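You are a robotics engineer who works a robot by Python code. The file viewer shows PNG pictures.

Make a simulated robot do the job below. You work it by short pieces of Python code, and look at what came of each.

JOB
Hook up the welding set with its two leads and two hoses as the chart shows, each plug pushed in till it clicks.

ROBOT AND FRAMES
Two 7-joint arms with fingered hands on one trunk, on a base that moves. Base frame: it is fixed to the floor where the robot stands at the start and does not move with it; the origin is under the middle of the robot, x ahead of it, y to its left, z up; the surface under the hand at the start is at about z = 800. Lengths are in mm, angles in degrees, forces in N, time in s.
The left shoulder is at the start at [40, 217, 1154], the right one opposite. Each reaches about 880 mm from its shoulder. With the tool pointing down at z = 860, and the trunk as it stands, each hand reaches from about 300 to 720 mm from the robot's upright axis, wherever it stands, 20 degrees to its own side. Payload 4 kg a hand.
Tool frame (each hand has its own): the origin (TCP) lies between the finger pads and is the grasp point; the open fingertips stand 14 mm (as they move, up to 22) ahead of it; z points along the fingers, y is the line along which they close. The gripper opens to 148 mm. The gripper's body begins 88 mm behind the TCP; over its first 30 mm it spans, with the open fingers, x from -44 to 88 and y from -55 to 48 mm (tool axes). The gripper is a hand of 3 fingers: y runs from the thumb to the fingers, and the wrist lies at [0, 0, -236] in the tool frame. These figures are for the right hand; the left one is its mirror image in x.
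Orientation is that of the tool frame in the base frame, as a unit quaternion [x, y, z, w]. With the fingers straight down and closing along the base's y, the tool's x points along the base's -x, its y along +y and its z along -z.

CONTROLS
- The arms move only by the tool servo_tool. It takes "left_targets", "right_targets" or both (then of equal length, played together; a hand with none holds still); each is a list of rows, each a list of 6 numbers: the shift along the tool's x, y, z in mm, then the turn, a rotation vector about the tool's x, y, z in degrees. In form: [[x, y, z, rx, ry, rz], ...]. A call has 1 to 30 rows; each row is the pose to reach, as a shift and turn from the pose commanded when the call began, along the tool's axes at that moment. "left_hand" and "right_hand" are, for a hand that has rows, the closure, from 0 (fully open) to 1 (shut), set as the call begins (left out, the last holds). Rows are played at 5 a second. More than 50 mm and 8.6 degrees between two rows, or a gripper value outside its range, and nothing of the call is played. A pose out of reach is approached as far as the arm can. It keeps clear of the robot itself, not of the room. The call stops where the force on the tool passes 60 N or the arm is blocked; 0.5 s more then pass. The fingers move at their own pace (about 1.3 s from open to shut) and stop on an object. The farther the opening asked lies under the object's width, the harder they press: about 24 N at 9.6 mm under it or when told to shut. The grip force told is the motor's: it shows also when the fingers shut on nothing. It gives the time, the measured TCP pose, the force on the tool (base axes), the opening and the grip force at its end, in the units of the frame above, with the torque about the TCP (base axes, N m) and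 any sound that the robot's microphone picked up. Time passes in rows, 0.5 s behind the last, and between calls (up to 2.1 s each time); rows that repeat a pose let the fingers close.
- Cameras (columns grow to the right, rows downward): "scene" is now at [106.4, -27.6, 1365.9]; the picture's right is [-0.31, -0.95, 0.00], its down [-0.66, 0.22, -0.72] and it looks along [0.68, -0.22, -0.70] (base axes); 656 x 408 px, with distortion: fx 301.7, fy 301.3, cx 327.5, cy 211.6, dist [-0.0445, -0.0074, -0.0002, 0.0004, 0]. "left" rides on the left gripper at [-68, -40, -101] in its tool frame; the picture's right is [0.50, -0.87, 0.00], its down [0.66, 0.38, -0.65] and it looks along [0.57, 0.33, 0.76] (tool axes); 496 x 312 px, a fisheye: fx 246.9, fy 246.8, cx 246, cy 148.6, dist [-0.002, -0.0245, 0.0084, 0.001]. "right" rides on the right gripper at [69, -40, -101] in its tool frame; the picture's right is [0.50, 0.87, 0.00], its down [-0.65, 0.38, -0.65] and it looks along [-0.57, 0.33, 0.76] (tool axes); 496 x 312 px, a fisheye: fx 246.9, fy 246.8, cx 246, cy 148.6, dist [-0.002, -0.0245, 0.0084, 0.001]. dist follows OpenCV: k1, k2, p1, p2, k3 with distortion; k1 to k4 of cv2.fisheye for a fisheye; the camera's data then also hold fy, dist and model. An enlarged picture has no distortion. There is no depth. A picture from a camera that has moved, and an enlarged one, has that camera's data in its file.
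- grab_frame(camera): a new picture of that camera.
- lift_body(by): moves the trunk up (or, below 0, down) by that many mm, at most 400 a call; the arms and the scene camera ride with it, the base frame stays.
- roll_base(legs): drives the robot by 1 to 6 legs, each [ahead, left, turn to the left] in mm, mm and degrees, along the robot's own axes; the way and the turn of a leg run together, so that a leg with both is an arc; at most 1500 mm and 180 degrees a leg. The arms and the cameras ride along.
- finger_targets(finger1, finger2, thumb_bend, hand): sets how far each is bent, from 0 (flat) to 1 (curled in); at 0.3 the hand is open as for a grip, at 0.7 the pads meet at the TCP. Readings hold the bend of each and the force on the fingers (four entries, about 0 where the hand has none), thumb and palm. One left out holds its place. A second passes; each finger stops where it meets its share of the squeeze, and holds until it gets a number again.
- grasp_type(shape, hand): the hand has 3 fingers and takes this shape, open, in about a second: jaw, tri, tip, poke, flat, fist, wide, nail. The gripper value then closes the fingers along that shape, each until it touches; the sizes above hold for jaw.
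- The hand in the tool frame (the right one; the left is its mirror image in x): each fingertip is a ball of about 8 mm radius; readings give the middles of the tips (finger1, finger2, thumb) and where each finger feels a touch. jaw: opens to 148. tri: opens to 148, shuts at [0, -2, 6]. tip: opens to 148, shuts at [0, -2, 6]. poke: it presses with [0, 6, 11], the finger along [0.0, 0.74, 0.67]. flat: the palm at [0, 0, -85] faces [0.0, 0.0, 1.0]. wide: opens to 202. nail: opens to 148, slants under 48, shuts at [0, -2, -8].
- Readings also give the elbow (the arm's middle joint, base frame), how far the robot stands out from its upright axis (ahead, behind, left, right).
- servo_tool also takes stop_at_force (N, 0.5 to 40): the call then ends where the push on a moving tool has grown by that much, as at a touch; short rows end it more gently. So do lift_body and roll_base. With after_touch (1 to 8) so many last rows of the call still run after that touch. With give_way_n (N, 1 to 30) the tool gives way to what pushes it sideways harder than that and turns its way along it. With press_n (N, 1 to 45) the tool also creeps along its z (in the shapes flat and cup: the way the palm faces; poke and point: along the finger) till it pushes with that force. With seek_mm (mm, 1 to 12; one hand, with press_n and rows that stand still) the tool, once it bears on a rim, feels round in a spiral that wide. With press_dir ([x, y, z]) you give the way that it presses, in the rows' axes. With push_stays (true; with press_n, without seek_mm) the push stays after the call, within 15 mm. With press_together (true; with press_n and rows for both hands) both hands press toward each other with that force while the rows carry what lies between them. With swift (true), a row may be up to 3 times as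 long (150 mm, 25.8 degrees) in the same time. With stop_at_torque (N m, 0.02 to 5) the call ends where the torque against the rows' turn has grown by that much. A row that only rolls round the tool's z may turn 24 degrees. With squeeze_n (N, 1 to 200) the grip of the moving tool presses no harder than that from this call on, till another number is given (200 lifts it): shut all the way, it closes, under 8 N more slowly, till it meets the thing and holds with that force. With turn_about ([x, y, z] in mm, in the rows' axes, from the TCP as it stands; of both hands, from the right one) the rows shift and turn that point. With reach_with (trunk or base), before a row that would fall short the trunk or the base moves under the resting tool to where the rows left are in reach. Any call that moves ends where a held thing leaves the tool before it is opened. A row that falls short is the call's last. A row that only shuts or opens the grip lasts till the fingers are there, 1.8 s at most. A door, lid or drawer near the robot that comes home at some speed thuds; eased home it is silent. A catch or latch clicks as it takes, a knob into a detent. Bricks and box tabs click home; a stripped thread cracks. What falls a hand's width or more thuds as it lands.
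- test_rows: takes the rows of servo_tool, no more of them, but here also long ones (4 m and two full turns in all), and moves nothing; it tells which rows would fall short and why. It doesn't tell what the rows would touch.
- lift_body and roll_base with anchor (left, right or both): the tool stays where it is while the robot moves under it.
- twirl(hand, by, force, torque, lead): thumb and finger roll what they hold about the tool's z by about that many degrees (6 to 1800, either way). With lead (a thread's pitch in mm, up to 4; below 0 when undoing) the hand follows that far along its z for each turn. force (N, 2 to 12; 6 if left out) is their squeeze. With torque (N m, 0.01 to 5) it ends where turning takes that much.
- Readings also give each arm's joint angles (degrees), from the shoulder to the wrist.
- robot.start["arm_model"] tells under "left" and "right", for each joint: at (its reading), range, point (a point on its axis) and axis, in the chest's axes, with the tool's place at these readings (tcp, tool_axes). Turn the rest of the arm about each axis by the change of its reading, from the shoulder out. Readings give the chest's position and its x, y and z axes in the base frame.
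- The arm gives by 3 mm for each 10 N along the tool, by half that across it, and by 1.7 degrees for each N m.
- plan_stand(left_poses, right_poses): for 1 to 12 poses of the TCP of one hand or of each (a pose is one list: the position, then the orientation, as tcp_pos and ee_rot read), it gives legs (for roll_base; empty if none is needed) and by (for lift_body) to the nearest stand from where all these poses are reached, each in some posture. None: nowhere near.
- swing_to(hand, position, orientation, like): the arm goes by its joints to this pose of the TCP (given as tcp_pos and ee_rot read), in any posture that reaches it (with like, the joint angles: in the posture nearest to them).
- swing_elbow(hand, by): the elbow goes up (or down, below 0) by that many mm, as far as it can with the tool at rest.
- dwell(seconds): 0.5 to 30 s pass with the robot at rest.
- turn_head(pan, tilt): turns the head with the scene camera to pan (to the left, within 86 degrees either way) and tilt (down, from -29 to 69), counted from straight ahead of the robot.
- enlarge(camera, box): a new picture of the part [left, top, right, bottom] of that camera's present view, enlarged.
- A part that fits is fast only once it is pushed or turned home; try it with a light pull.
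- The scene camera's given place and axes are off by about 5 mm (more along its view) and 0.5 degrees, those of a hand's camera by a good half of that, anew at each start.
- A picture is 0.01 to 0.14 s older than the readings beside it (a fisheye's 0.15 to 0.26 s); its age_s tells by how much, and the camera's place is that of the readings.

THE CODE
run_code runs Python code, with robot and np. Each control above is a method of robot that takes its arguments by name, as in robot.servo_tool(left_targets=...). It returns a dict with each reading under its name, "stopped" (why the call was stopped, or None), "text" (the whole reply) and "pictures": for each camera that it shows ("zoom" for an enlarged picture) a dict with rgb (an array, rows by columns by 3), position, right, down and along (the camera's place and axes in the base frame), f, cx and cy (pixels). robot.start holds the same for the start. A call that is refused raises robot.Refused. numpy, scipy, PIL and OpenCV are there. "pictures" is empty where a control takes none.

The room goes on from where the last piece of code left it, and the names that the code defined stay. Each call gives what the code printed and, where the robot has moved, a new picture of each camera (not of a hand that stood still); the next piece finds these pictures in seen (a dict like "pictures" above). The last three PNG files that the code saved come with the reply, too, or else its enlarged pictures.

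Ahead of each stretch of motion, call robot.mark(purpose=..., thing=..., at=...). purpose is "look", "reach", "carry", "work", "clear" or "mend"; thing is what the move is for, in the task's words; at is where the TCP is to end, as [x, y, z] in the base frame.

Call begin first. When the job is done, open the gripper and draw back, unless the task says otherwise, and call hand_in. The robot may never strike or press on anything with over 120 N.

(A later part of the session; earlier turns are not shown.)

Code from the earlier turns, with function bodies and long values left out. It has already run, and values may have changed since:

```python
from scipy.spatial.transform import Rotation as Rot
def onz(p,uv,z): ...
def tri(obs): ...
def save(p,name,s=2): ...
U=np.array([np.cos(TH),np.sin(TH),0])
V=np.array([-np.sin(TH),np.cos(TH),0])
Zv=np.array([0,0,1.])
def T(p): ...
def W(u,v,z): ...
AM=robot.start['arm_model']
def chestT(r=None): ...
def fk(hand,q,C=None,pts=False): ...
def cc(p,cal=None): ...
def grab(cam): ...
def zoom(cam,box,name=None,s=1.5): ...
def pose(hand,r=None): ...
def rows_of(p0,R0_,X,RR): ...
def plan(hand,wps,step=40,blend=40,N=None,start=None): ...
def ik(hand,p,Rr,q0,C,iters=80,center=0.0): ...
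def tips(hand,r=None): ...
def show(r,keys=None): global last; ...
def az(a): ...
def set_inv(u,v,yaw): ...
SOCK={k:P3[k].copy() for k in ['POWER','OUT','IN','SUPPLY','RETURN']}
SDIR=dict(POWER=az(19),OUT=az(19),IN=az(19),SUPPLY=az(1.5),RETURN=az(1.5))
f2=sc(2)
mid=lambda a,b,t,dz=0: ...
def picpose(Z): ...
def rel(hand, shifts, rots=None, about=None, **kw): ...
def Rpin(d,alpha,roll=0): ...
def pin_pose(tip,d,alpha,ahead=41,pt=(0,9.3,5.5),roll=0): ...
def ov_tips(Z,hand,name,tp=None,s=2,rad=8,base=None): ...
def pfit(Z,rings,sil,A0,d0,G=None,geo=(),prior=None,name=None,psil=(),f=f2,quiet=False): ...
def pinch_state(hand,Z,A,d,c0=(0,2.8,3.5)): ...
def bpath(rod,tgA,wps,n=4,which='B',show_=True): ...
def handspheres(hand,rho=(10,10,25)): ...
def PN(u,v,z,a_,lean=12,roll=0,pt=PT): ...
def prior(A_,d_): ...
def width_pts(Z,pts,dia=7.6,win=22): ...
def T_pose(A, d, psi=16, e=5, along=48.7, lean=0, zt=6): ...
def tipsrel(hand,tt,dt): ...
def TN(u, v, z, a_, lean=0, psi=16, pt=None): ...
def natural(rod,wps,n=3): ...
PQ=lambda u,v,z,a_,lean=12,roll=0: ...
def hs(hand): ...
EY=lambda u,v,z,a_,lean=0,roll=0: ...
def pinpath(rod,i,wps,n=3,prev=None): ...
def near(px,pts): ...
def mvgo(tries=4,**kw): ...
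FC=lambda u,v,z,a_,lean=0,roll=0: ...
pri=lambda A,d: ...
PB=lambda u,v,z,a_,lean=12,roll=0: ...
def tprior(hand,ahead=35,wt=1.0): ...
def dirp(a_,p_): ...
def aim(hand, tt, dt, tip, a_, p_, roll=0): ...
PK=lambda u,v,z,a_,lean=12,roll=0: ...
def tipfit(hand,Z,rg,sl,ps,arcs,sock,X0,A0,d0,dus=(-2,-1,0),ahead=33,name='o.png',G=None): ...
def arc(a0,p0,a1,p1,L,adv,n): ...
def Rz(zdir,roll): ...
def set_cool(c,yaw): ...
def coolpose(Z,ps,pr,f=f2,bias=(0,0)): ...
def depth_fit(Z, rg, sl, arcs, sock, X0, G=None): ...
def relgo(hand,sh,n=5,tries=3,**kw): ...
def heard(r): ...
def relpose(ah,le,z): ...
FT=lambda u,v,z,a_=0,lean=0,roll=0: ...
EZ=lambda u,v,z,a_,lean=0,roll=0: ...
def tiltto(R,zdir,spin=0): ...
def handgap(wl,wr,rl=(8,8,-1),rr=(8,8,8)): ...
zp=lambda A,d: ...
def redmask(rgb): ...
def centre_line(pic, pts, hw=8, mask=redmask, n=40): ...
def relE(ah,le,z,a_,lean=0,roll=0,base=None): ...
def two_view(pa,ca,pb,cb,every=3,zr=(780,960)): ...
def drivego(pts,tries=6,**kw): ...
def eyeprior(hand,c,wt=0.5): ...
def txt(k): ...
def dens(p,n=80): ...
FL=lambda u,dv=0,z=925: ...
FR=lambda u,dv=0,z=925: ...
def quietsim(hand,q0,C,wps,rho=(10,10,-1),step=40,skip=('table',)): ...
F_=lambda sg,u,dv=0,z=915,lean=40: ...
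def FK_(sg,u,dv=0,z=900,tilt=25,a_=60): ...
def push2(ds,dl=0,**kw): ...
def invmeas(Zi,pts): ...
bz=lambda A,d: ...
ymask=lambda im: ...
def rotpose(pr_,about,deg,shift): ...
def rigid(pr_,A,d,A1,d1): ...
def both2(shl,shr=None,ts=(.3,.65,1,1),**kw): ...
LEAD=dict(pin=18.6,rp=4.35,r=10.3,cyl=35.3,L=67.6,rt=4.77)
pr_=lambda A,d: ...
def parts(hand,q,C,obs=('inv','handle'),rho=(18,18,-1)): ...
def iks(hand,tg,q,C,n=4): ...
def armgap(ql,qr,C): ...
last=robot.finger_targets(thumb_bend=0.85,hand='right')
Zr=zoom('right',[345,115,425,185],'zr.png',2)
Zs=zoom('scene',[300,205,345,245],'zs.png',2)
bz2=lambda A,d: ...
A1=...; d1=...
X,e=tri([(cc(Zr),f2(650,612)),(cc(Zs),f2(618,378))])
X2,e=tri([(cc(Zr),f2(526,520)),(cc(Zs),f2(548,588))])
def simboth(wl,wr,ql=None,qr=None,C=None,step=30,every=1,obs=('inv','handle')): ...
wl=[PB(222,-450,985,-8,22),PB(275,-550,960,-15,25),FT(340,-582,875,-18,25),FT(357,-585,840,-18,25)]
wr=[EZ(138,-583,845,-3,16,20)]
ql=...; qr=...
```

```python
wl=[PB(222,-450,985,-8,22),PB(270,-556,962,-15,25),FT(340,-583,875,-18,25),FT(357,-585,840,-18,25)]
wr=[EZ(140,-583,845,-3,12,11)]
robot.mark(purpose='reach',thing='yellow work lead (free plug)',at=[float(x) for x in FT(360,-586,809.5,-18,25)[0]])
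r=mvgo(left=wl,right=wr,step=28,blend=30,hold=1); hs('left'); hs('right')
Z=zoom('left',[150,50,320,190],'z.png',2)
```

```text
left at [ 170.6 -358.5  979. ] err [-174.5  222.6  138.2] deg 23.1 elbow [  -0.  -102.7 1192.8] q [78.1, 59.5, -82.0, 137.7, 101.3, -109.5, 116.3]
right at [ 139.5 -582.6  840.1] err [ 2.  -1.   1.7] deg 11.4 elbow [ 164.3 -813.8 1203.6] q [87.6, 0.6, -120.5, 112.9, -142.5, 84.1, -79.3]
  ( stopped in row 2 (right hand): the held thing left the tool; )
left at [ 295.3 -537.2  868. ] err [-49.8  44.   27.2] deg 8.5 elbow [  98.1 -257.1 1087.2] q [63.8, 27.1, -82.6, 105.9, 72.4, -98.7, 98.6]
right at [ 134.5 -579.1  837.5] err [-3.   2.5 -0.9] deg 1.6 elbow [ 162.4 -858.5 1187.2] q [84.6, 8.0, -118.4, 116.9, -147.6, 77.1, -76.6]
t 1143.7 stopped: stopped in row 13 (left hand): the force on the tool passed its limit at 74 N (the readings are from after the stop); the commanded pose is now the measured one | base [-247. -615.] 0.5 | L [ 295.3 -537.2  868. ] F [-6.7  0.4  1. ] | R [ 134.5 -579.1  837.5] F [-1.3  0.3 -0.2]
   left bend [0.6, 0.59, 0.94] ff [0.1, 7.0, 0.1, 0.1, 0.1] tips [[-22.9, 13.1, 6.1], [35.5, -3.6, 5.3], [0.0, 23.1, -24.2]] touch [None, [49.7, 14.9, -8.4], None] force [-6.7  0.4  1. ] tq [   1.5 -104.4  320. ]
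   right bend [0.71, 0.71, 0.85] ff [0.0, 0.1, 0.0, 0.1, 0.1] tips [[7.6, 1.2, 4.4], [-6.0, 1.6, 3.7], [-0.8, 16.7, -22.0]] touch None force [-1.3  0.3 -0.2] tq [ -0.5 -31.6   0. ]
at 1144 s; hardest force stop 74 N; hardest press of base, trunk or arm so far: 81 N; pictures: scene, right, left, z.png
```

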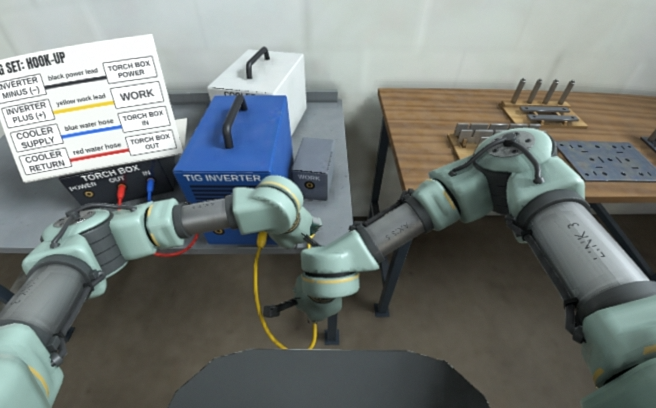

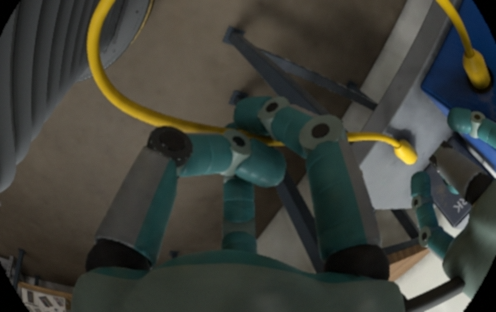

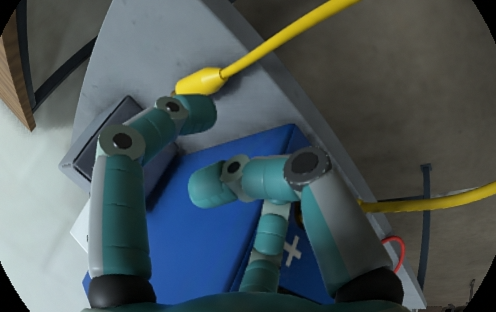

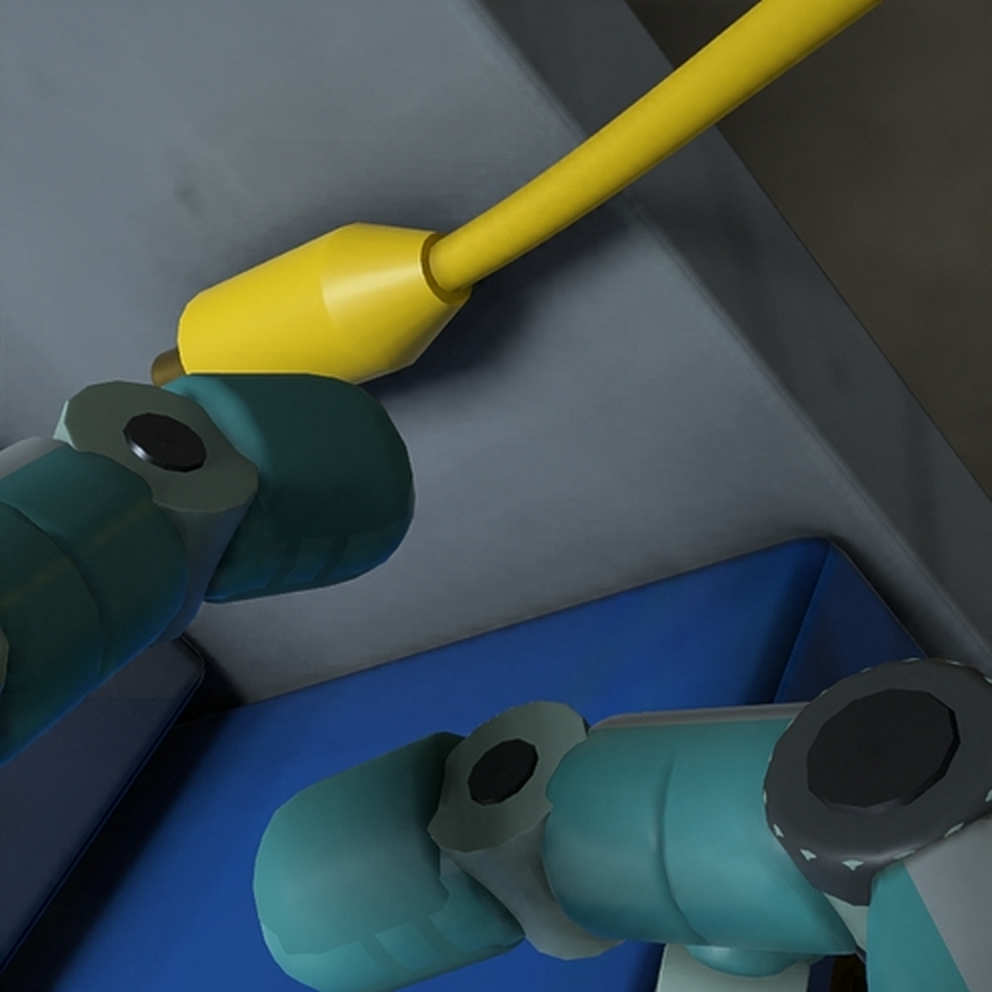

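```python
def mvgo(left=None,right=None,step=40,blend=40,hold=0,tries=6,**kw):
    D={h:w for h,w in (('left',left),('right',right)) if w is not None}
    N=max(len(plan(h,w,step,blend)[0]) for h,w in D.items()); PL={h:plan(h,w,step,blend,N) for h,w in D.items()}; i=0
    while i<N and tries:
        j=min(N,i+30-hold); A={h+'_targets':rows_of(*pose(h),PL[h][0][i:j],PL[h][1][i:j]) for h in D}
        if j==N and hold:
            for k in A: A[k]=A[k]+[A[k][-1]]*hold
        r=robot.servo_tool(**A,**kw); globals()['last']=r
        if not r['stopped']: i=j; continue
        print('  (',r['stopped'][:70],')')
        if 'left the tool' not in r['stopped']: break
        tries-=1
        e=sum(np.linalg.norm(PL[h][0]-pose(h)[0],axis=1)+3*np.degrees((PL[h][1]*pose(h)[1].inv()).magnitude()) for h in D)
        i=min(N-1,max(i,int(np.argmin(e[:j]))))      # go on along the same path from the nearest row
    show(r)
    for h in D:
        p,Rr=pose(h); print(h,'at',T(p),'err',T(p-PL[h][0][-1]),'deg %.1f'%np.degrees((Rr.inv()*PL[h][1][-1]).magnitude()),'q',last[h+'_joint angles'])
    return r
robot.mark(purpose='mend',thing='left finger off the inverter',at=[float(x) for x in pose('left')[0]-U*22-V*35])
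r=rel('left',[-U*8,-U*18,-U*24-V*12,-U*22-V*32+Zv*5,-U*12-V*44+Zv*8])
Zi=zoom('scene',[165,85,335,255],'z.png',2)
```

```text
moved [-14.1 -43.5   9.8] | None | heard None | F [0.  0.9 0.7]
   left bend [0.6, 0.54, 0.94] ff [0.1, 0.1, 0.0, 0.0, 0.0] tips [[-22.9, 13.1, 6.1], [37.2, 9.2, 7.6], [0.0, 23.1, -24.2]] touch None force [0.  0.9 0.7] tq [  6.  -19.1  10. ]
at 1146 s; hardest press of base, trunk or arm so far: 81 N; pictures: scene, left, z.png
```

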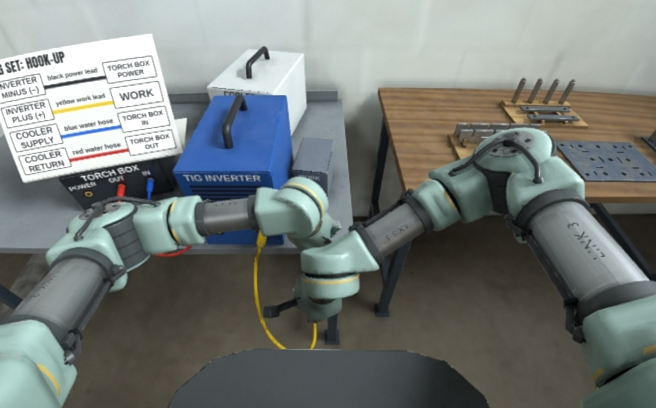

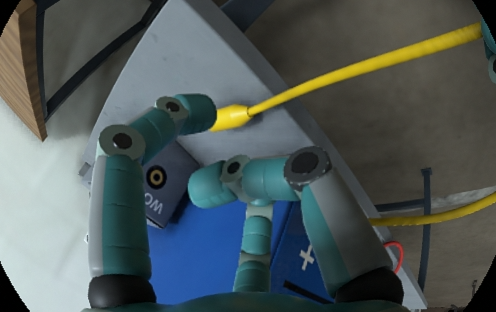

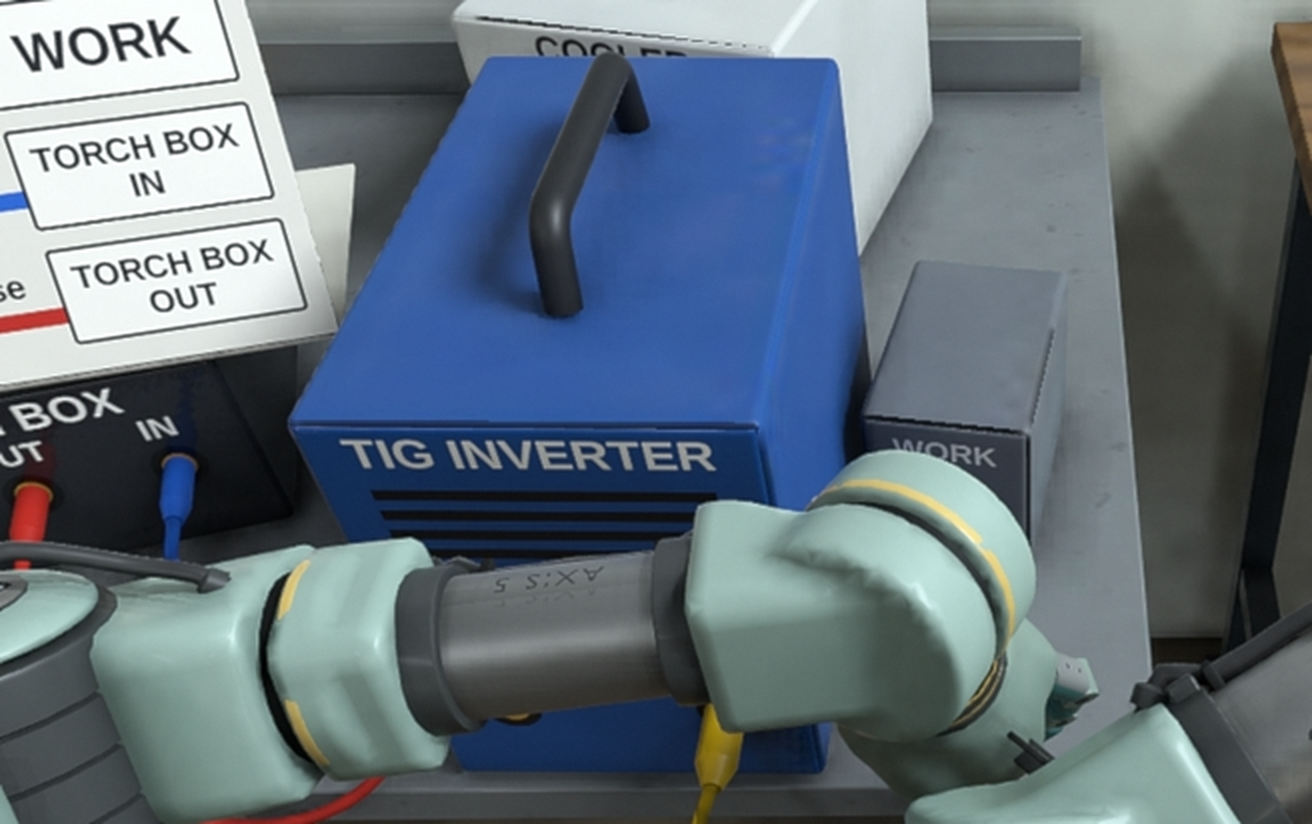

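```python
t=invmeas(Zi,[(289,422),(768,427),(488,57),(836,59)])
print('bot',[T(onz(cc(Zi),f2(*x),801.5)) for x in [(462,770),(826,773)]],'work corner',T(onz(cc(Zi),f2(1066,272),908)),'IN',T(onz(cc(Zi),f2(178,462),861)))
last=robot.finger_targets(finger2=0.6,hand='left'); hs('left')
pl=grab('left'); save(pl,'l.png',2.5)
```

```text
[[313.6, -299.1, 1050.0], [314.0, -498.9, 1050.0], [628.5, -295.4, 1050.0], [629.4, -491.8, 1050.0]] centre [ 471.4 -396.3 1050. ]
bot [array([ 315.1, -296.4,  801.5]), array([ 316.7, -495.5,  801.5])] work corner [ 632.7 -623.3  908. ] IN [495.5 -90.2 861. ]
   left bend [0.6, 0.6, 0.94] ff [0.1, 0.0, 0.0, 0.0, 0.1] tips [[-22.9, 13.1, 6.1], [22.8, 13.8, 6.5], [0.0, 23.1, -24.2]] touch None force [-0.  -0.2  0. ] tq [38.1 12.   0. ]
at 1147 s; hardest press of base, trunk or arm so far: 81 N; pictures: scene, l.png
```

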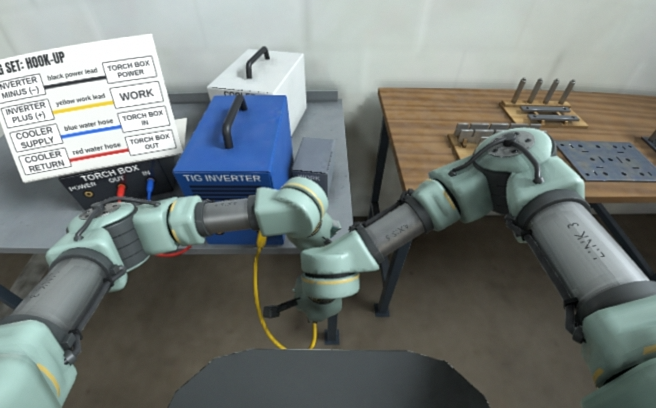

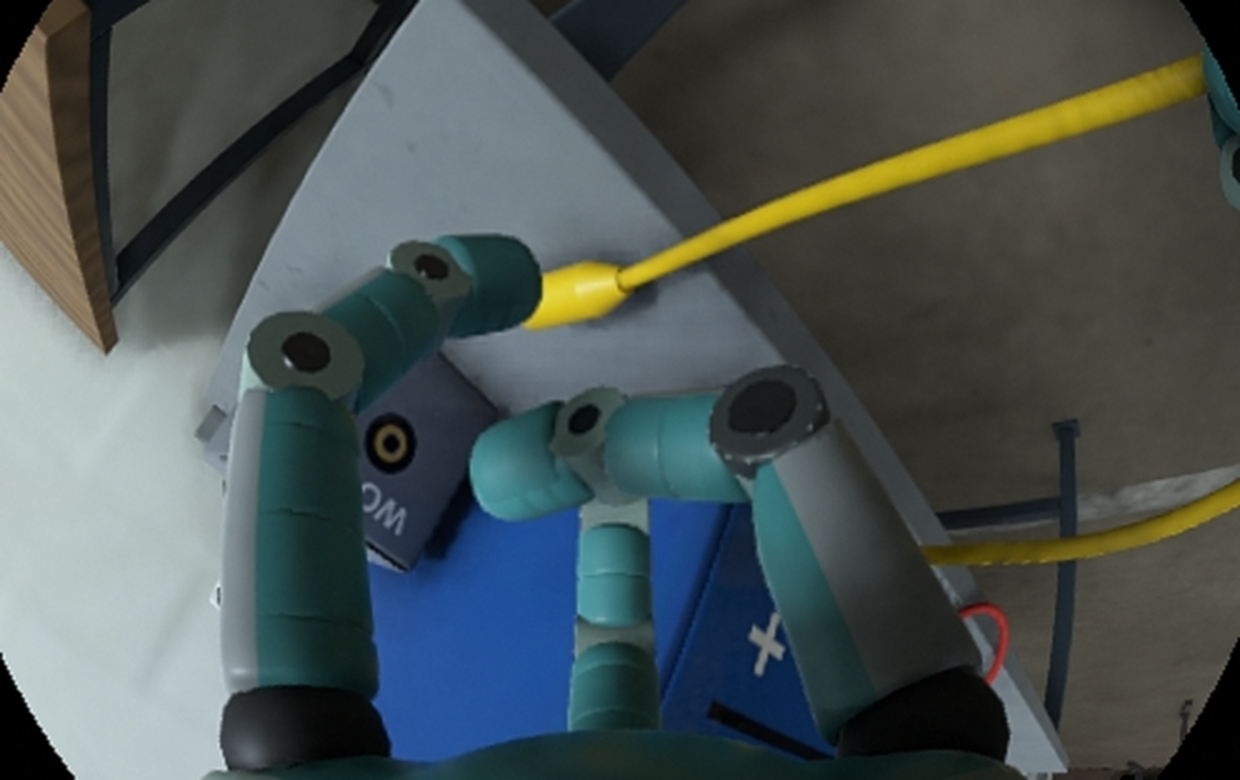

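```python
A1,d1,g=pfit(Z,{'tail':[(432,232),(420,252),(428,282),(450,303),(468,300)],'face':[(190,298),(179,330),(181,365)],'cone':[(356,223),(324,255),(325,305),(350,350),(415,364)],'tip':[(160,355),(151,372),(156,384)]},[(240,275),(310,243),(385,375)],A1,d1,G=LEAD,prior=bz)
X=T(A1-d1*38); a1=np.degrees(np.arctan2(d1@V,d1@U)); print(X,a1)
set_inv(471,-396,0.5)
wl=[FT(X[0]-25,X[1]+3,868,a1-6,25),FT(X[0]-3,X[1],838,a1-6,25)]
simboth(wl,None)
robot.mark(purpose='reach',thing='yellow work lead (free plug)',at=[float(x) for x in FT(X[0],X[1],809.5,a1-6,25)[0]])
r=mvgo(left=wl,step=22,blend=20,hold=1); hs('left')
Z=zoom('left',[150,50,320,190],'z.png',2)
```

```text
pfit rms 0.23 tip [ 397.1 -569.4  811.2] az -7.7 pitch -1.2 {}
[ 359.5 -564.3  812. ] -7.74238757248388
0 [ 287. -575.  878.] [ 133. -579.  840.] err 0 0 mg [39, 16] gap (34, 'cam', 'body') L {'finger': 30, 'body': 62} R {}
1 [ 307. -566.  871.] [ 133. -579.  841.] err 0 0 mg [43, 16] gap (48, 'cam', 'body') L {'finger': 19, 'thumb': 60, 'body': 41, 'wrist': 69} R {}
2 [ 327. -561.  860.] [ 133. -579.  841.] err 0 0 mg [45, 16] gap (66, 'cam', 'body') L {'finger': 13, 'thumb': 51, 'body': 23, 'wrist': 48, 'fore': 54} R {}
3 [ 339. -561.  846.] [ 133. -579.  841.] err 0 0 mg [44, 17] gap (80, 'cam', 'body') L {'finger': 13, 'thumb': 47, 'body': 17, 'wrist': 37, 'fore': 41} R {}
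4 [ 344. -561.  839.] [ 133. -579.  841.] err 0 0 mg [43, 17] gap (84, 'cam', 'finger') L {'finger': 14, 'thumb': 46, 'body': 16, 'wrist': 34, 'fore': 36} R {}
  ( stopped in row 2 (right hand): the held thing left the tool; the comma )
t 1150.9 stopped: None | base [-247. -615.] 0.5 | L [ 343.  -560.6  840. ] F [-0.3  1.  -0.3] | R [ 134.5 -579.1  837.4] F [-0.5  0.5 -0.2]
left at [ 343.  -560.6  840. ] err [-1.3  0.7  1.2] deg 0.4 q [62.3, 21.2, -80.7, 90.3, 69.2, -88.3, 81.9]
   left bend [0.6, 0.6, 0.94] ff [0.0, 0.0, 0.1, 0.0, 0.0] tips [[-22.9, 13.1, 6.1], [22.8, 13.8, 6.5], [0.0, 23.1, -24.2]] touch None force [-0.3  1.  -0.3] tq [ 10.1  34.6 -20. ]
at 1151 s; hardest press of base, trunk or arm so far: 81 N; pictures: scene, left, z.png
```

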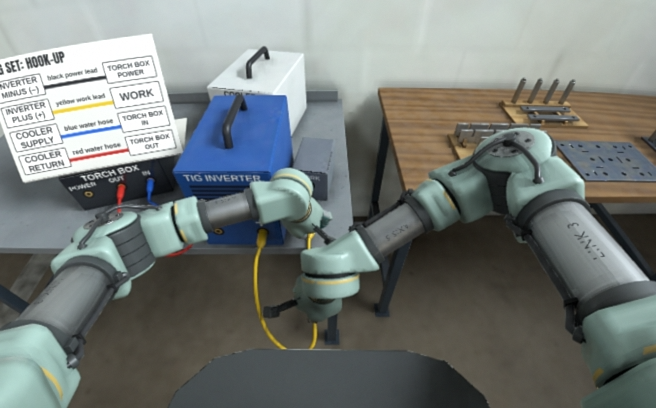

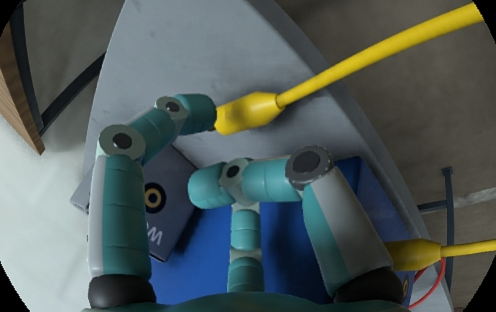

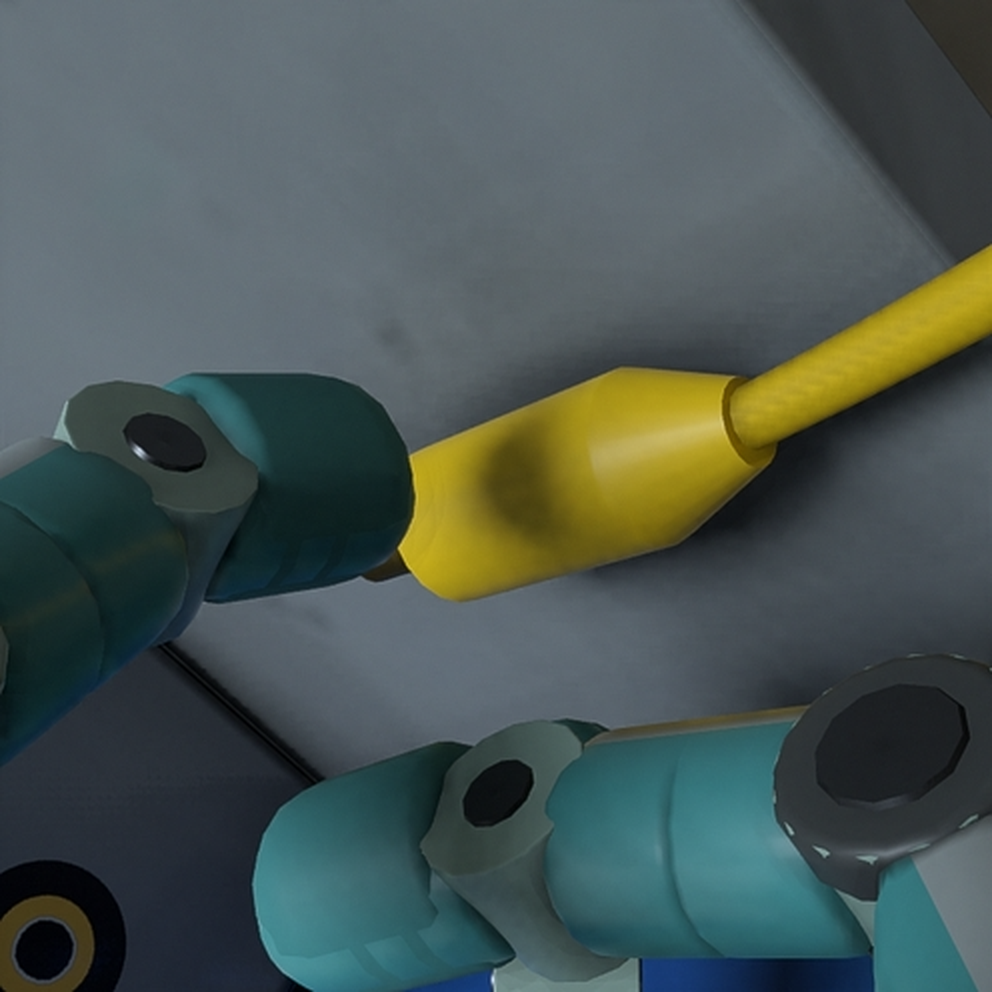

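```python
A1,d1,g=pfit(Z,{'tail':[(735,376),(722,400),(730,440),(752,464),(772,462)],'face':[(400,552),(425,588),(458,601)],'cone':[(620,367),(590,410),(593,465),(625,520),(680,543)]},[(450,436),(560,390),(520,588),(630,557)],A1,d1,G=LEAD,prior=bz)
tp=tips('left'); mid=(tp[0]+tp[1])/2; l1=np.cross(Zv,d1); print([T(t) for t in tp[:2]],'lat',[round((t-A1)@l1,1) for t in tp[:2]],'along',[round((t-A1)@d1,1) for t in tp[:2]])
sh=(A1-d1*39)-mid; sh[2]=0; dz=mid[2]-809.6; print(T(sh),dz)
r=rel('left',[sh*min(1,x*2.5)-Zv*dz*x for x in (.2,.45,.7,.85,.95,1,1.03)],stop_at_force=2.0)
print([T(t) for t in tips('left')])
Z=zoom('left',[150,70,320,210],'z.png',2)
```

```text
pfit rms 0.12 tip [ 398.6 -568.4  811.1] az -6.5 pitch -1.2 {}
[array([ 351.6, -586.3,  839.9]), array([ 363.3, -542.1,  840.1])] lat [np.float64(-23.1), np.float64(22.1)] along [np.float64(-45.3), np.float64(-38.6)]
[2.4 0.2 0. ] 30.39791787004151
moved [  3.8   1.5 -30.7] | stopped in row 7 (left hand): the force on the tool changed by as much as was asked; the commanded pose now lies on the row's line, as far along as the tool got | heard None | F [-0.4 -0.2  1. ]
   left bend [0.6, 0.6, 0.94] ff [0.1, 0.0, 0.1, 0.1, 0.0] tips [[-22.9, 13.1, 6.1], [22.8, 13.8, 6.5], [0.0, 23.1, -24.2]] touch None force [-0.4 -0.2  1. ] tq [ -9.   28.6 -20. ]
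[array([ 355.4, -584.8,  809.2]), array([ 367.2, -540.6,  809.4]), array([ 357.2, -561.8,  841. ])]
at 1154 s; hardest press of base, trunk or arm so far: 81 N; pictures: scene, left, z.png
```

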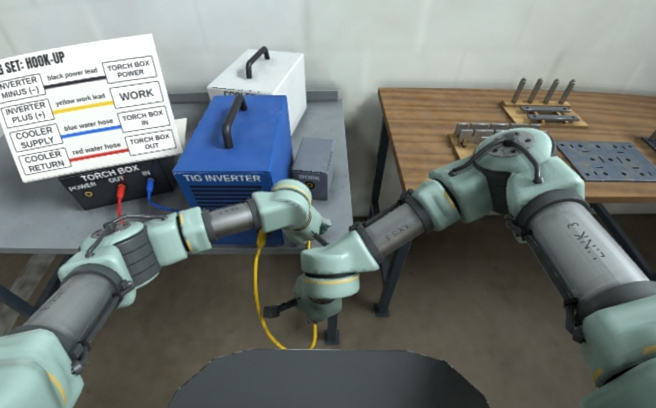

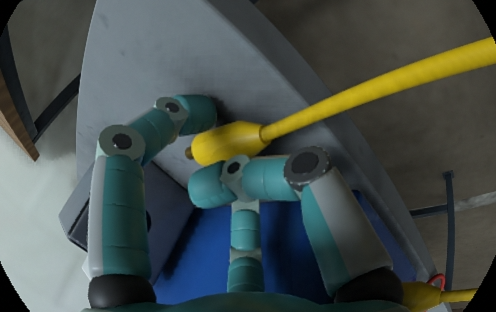

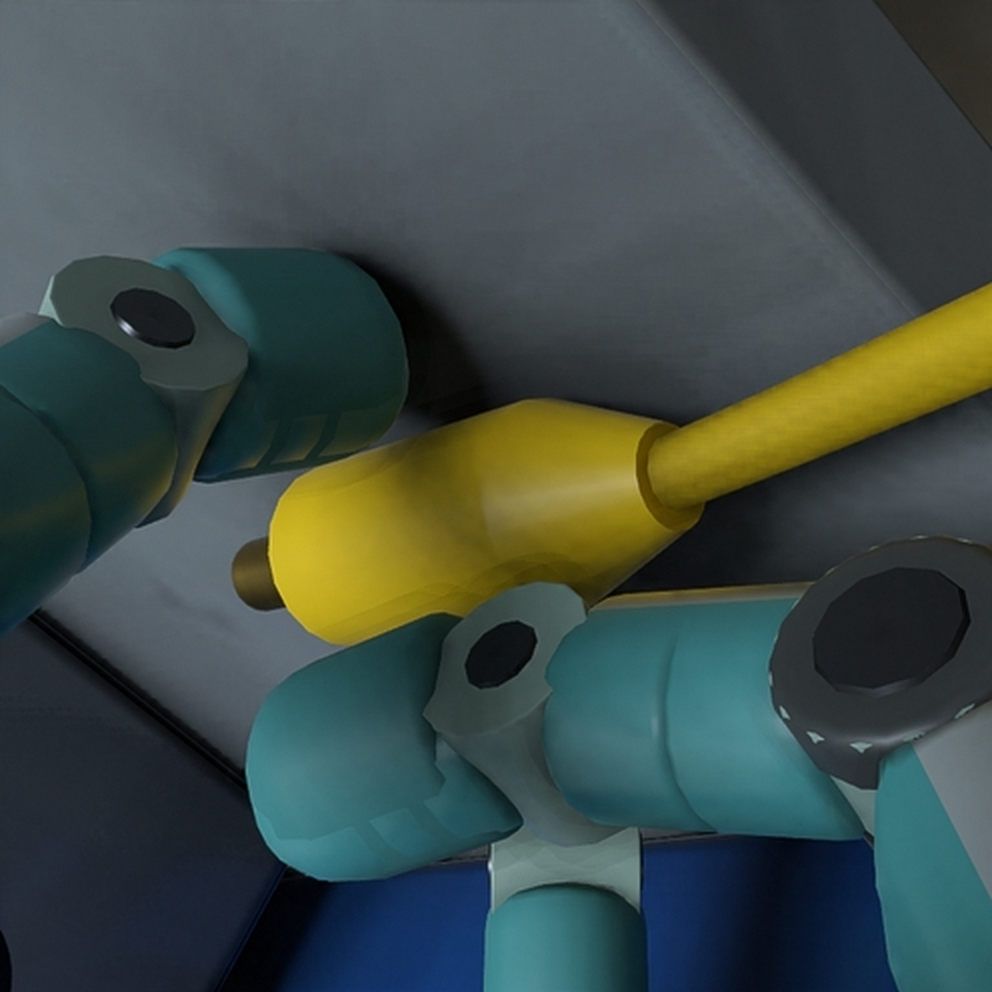

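```python
last=robot.finger_targets(finger1=0.76,finger2=0.76,hand='left'); show(last); hs('left')
Z=zoom('left',[150,70,320,210],'z.png',2)
```

```text
t 1154.9 stopped: None | base [-247. -615.] 0.5 | L [ 347.6 -559.9  812.3] F [2.4 0.9 3.8] | R [ 134.2 -579.   837.5] F [-1.2  0.1  0.3]
   left bend [0.64, 0.65, 0.94] ff [5.6, 4.7, 0.0, 0.0, 0.0] tips [[-17.1, 7.8, 6.1], [16.1, 8.3, 5.9], [0.0, 23.1, -24.2]] touch [[-14.1, 7.3, 7.9], [12.6, 7.9, 8.5], None] force [2.4 0.9 3.8] tq [-29.1 -40.6   0. ]
at 1155 s; hardest press of base, trunk or arm so far: 81 N; pictures: scene, z.png
```

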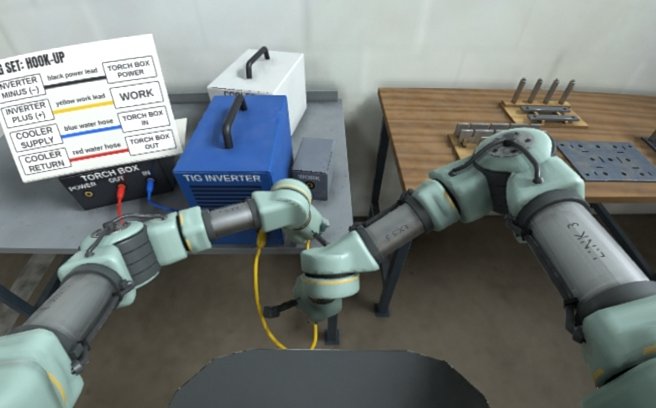

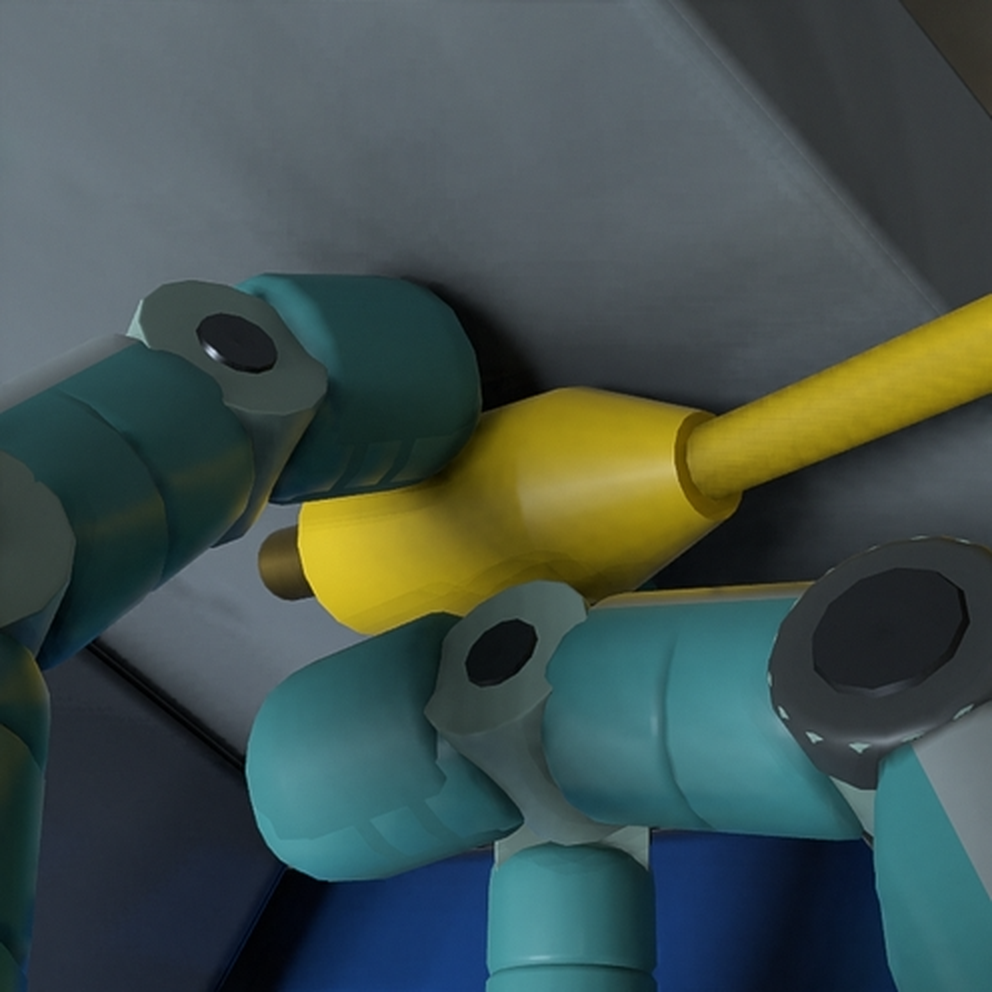

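```python
robot.mark(purpose='carry',thing='yellow work lead plug to WORK',at=[float(x) for x in W(420,-549,861)])
r=both2(Zv*20+U*4,Zv*20+U*6,ts=(.1,.25,.5,.8,1,1))
Z=zoom('left',[150,70,320,210],'z.png',2)
```

```text
moved L [ 4.  -0.3 16.6] R [ 7.2 -0.1 20.3] | None | heard None | F [ 0.2  0.8 -0.6] [-1.8 -0.  -0.3]
   left bend [0.64, 0.65, 0.92] ff [3.0, 3.4, 0.0, 0.1, 0.0] tips [[-17.0, 7.3, 5.7], [16.3, 8.2, 4.9], [0.0, 23.1, -24.2]] touch [[-11.7, 6.3, 5.3], [9.7, 7.7, 6.8], None] force [ 0.2  0.8 -0.6] tq [-22.1   3.5 -10. ]
   right bend [0.72, 0.71, 0.9] ff [0.1, 0.0, 0.0, 0.0, 0.0] tips [[6.2, -0.5, 3.0], [-5.4, 1.2, 4.4], [0.5, 18.0, -18.9]] touch None force [-1.8 -0.  -0.3] tq [-15.6  16.1  40. ]
at 1157 s; hardest press of base, trunk or arm so far: 81 N; pictures: scene, right, left, z.png
```

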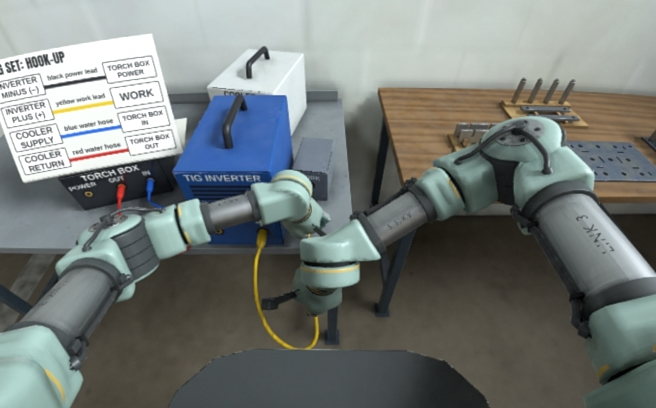

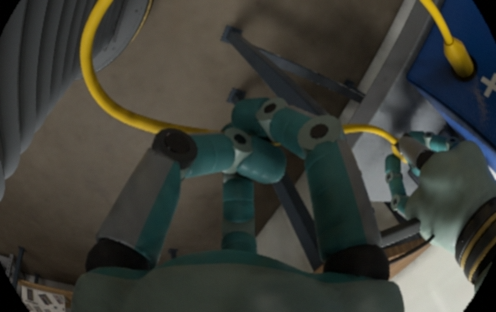

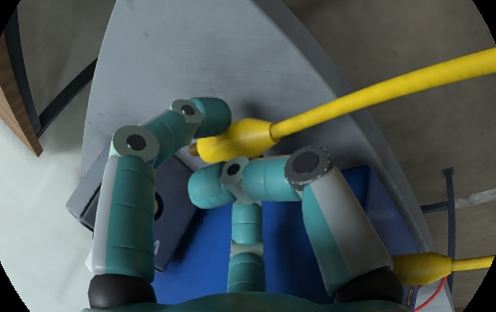

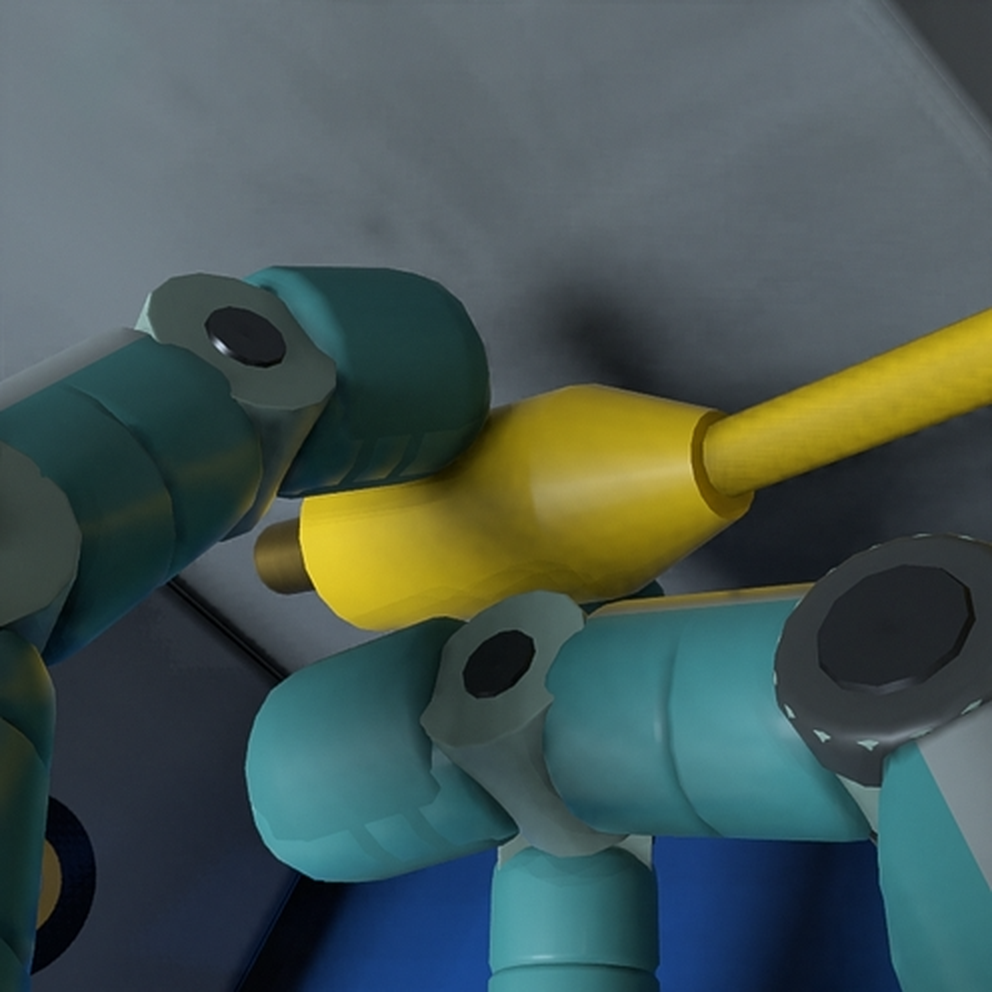

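```python
last=robot.finger_targets(finger1=0.76,finger2=0.76,hand='left'); show(last); hs('left')
Z=zoom('left',[150,70,320,210],'z.png',2)
```

```text
t 1158.3 stopped: None | base [-247. -615.] 0.5 | L [ 351.5 -560.2  828.7] F [ 1.5  0.6 -1. ] | R [ 141.5 -579.2  857.8] F [-0.9 -0.6  0.3]
   left bend [0.65, 0.65, 0.94] ff [6.6, 7.1, 0.1, 0.0, 0.1] tips [[-16.6, 5.5, 5.6], [16.2, 6.1, 5.8], [0.0, 23.1, -24.2]] touch [[-11.4, 6.0, 5.0], [10.1, 6.2, 6.0], None] force [ 1.5  0.6 -1. ] tq [ 12.5  -6.5 -10. ]
at 1159 s; hardest press of base, trunk or arm so far: 81 N; pictures: scene, z.png
```

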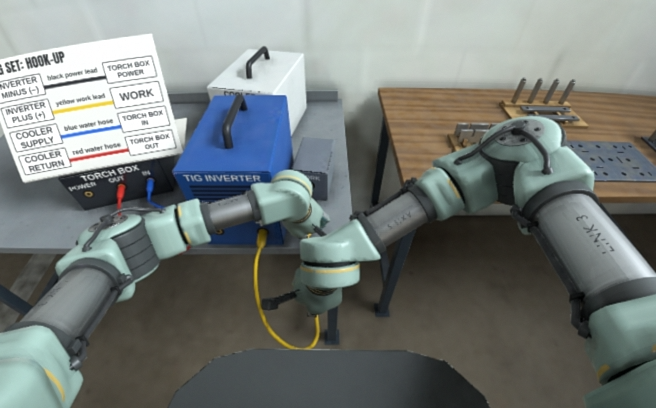

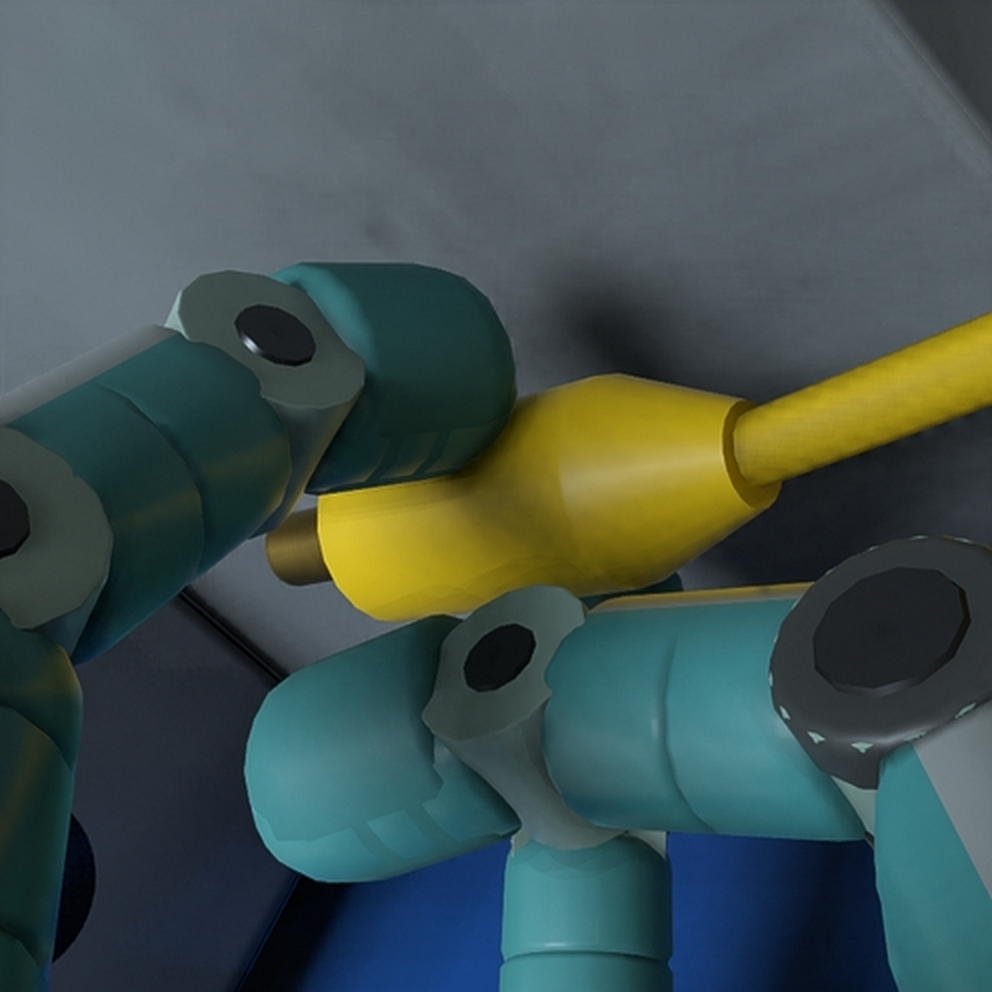

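```python
P,R=pose('left')
rg={'tail':[(738,401),(723,430),(728,475),(750,503),(775,500)],'face':[(320,495),(317,530),(330,575),(360,612),(390,621)],'tip':[(275,525),(266,548),(272,572),(295,585)],'cone':[(615,373),(570,400),(557,450),(572,520)]}
A1,d1,g=pfit(Z,rg,[(530,395),(570,382),(430,615)],P+R.apply([2,40,20]),az(-8),G=LEAD,prior=tprior('left',38,1),psil=[(300,511),(320,582)],name='o.png')
tt,dt,s_,pv=pinch_state('left',Z,A1,d1,c0=(-0.5,6,5.7))
SOCK['WORK']=W(481,-555,861); SDIR['WORK']=az(-6.3); nW=SDIR['WORK']; lW=np.cross(Zv,nW)
tt=R.inv().apply(A1-P); dt=R.inv().apply(d1)
for rl in (-12,12): h_=aim('left',tt,dt,SOCK['WORK']-nW*13,-6.3,0,rl); print(rl,T(h_[0]),T(h_[1].apply([0,0,-236])))
Er=pose('right'); print('eye',T(Er[0]+Er[1].apply([0,4,-6])),'rel to tip',T(Er[0]+Er[1].apply([0,4,-6])-A1))
```

```text
pfit rms 0.15 tip [ 397.3 -569.2  828.3] az -9.4 pitch 0.6 {}
  in hand: tip [ 3.9 40.8 20.4] a_rel 24.3 yaw 4.4 ahead 38.0 pivot [1.  6.3 4.7]
-12 [ 421.9 -546.9  861.6] [-91.4  62.5 208.4]
12 [ 421.9 -547.3  862.2] [-101.3  -26.5  211.5]
eye [ 144.1 -580.4  864.4] rel to tip [-253.2  -11.1   36.1]
at 1159 s; hardest press of base, trunk or arm so far: 81 N; pictures: o.png
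```

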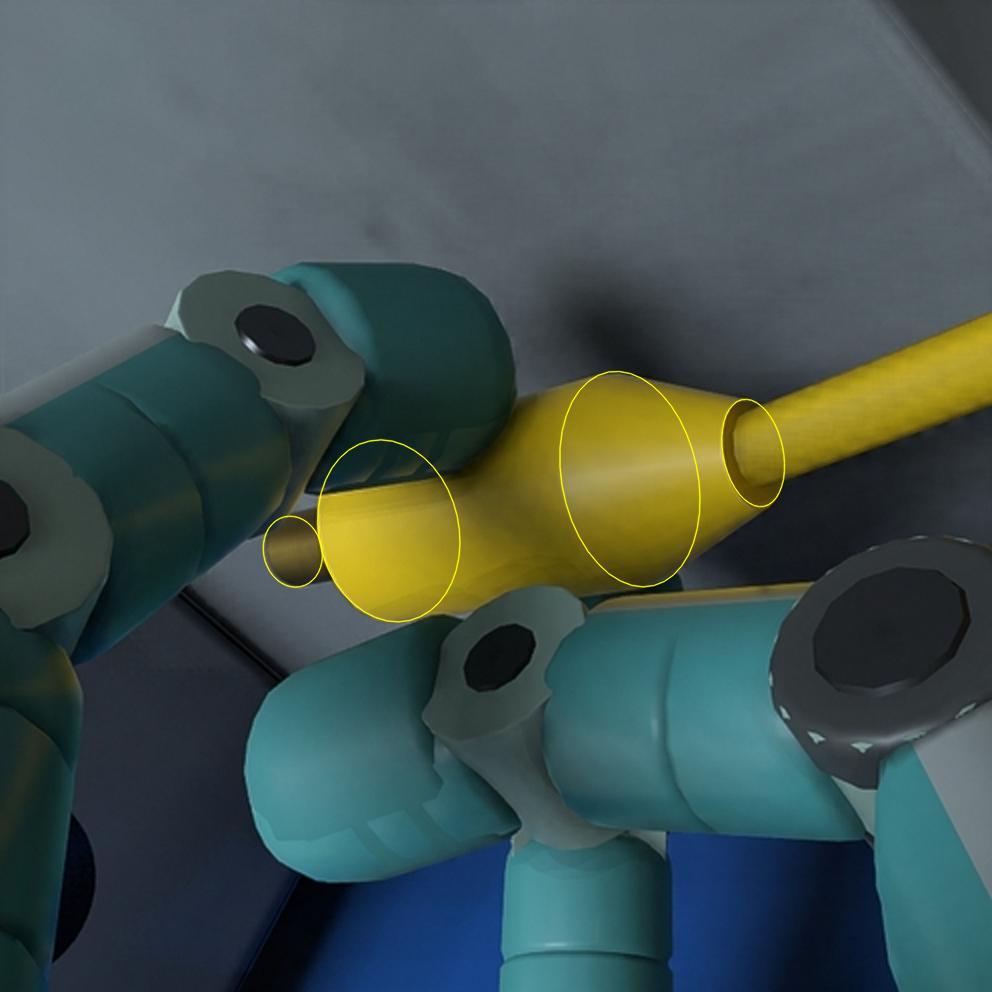

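```python
tipT=SOCK['WORK']-nW*13
wl=[aim('left',tt,dt,W(425,-561,852),-8,0,8),aim('left',tt,dt,tipT,-6.3,0,14)]
wr=[EZ(171,-579,886,-3,13,15),EZ(214,-577,894,-3,14,20)]
ql,qr=simboth(wl,wr,step=20)
ql,qr=simboth([(wl[-1][0]+nW*26,wl[-1][1])],[(wr[-1][0]+nW*26,wr[-1][1])],ql,qr)
```

```text
0 [ 355. -558.  837.] [ 145. -579.  864.] err 0 0 mg [42, 19] gap (75, 'cam', 'finger') L {'finger': 13, 'thumb': 42, 'body': 14, 'wrist': 29, 'fore': 31} R {}
1 [ 370. -555.  846.] [ 160. -578.  873.] err 0 0 mg [40, 20] gap (75, 'cam', 'finger') L {'finger': 13, 'thumb': 38, 'body': 18, 'wrist': 29, 'fore': 24} R {}
2 [ 386. -553.  852.] [ 176. -577.  878.] err 0 0 mg [37, 21] gap (76, 'cam', 'finger') L {'finger': 13, 'thumb': 37, 'body': 21, 'wrist': 31, 'fore': 18} R {}
3 [ 402. -550.  858.] [ 192. -576.  884.] err 0 0 mg [34, 22] gap (75, 'fore', 'finger') L {'finger': 13, 'thumb': 39, 'body': 25, 'wrist': 37, 'fore': 17} R {}
4 [ 415. -548.  861.] [ 205. -575.  886.] err 0 0 mg [32, 23] gap (72, 'fore', 'finger') L {'finger': 13, 'thumb': 38, 'body': 27, 'wrist': 42, 'fore': 18} R {}
5 [ 422. -547.  862.] [ 212. -575.  888.] err 0 0 mg [31, 24] gap (71, 'fore', 'finger') L {'finger': 13, 'thumb': 38, 'body': 28, 'wrist': 44, 'fore': 18} R {}
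0 [ 448. -550.  862.] [ 238. -577.  888.] err 0 0 mg [27, 29] gap (69, 'fore', 'finger') L {'finger': 16, 'thumb': 41, 'body': 31, 'wrist': 48, 'fore': 13} R {}
at 1159 s; hardest press of base, trunk or arm so far: 81 N; pictures: none, as the robot has not moved
```

```python
r=mvgo(left=wl,right=wr,step=11,blend=20,hold=2); hs('left'); hs('right'); print(parts('left',last['left_joint angles'],chestT(last)))
Z=zoom('left',[160,100,300,205],'z.png',2)
```

```text
t 1161.0 stopped: None | base [-247. -615.] 0.5 | L [ 422.5 -545.7  863.6] F [ 0.7 -0.8 -0.5] | R [ 211.1 -576.2  887.1] F [-1.4  0.1  0. ]
left at [ 422.5 -545.7  863.6] err [0.7 1.6 1.4] deg 0.5 q [69.3, 9.5, -81.8, 66.5, 71.7, -95.1, 74.3]
right at [ 211.1 -576.2  887.1] err [-0.6 -1.6 -0.5] deg 0.2 q [87.0, 17.0, -111.7, 112.8, -141.8, 65.5, -83.5]
   left bend [0.65, 0.65, 0.94] ff [6.8, 6.8, 0.1, 0.1, 0.0] tips [[-16.6, 5.5, 5.6], [16.2, 6.1, 5.8], [0.0, 23.1, -24.2]] touch [[-11.4, 4.6, 5.3], [9.7, 6.3, 5.8], None] force [ 0.7 -0.8 -0.5] tq [-19.1  -6.  -10. ]
   right bend [0.72, 0.72, 0.88] ff [0.1, 0.0, 0.0, 0.1, 0.1] tips [[5.9, -0.4, 2.9], [-6.6, 1.2, 2.3], [-0.1, 17.6, -22.9]] touch None force [-1.4  0.1  0. ] tq [50.7  5.5 40. ]
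{'finger': 12, 'thumb': 37, 'body': 27, 'wrist': 44, 'fore': 21}
at 1161 s; hardest press of base, trunk or arm so far: 81 N; pictures: scene, right, left, z.png
```

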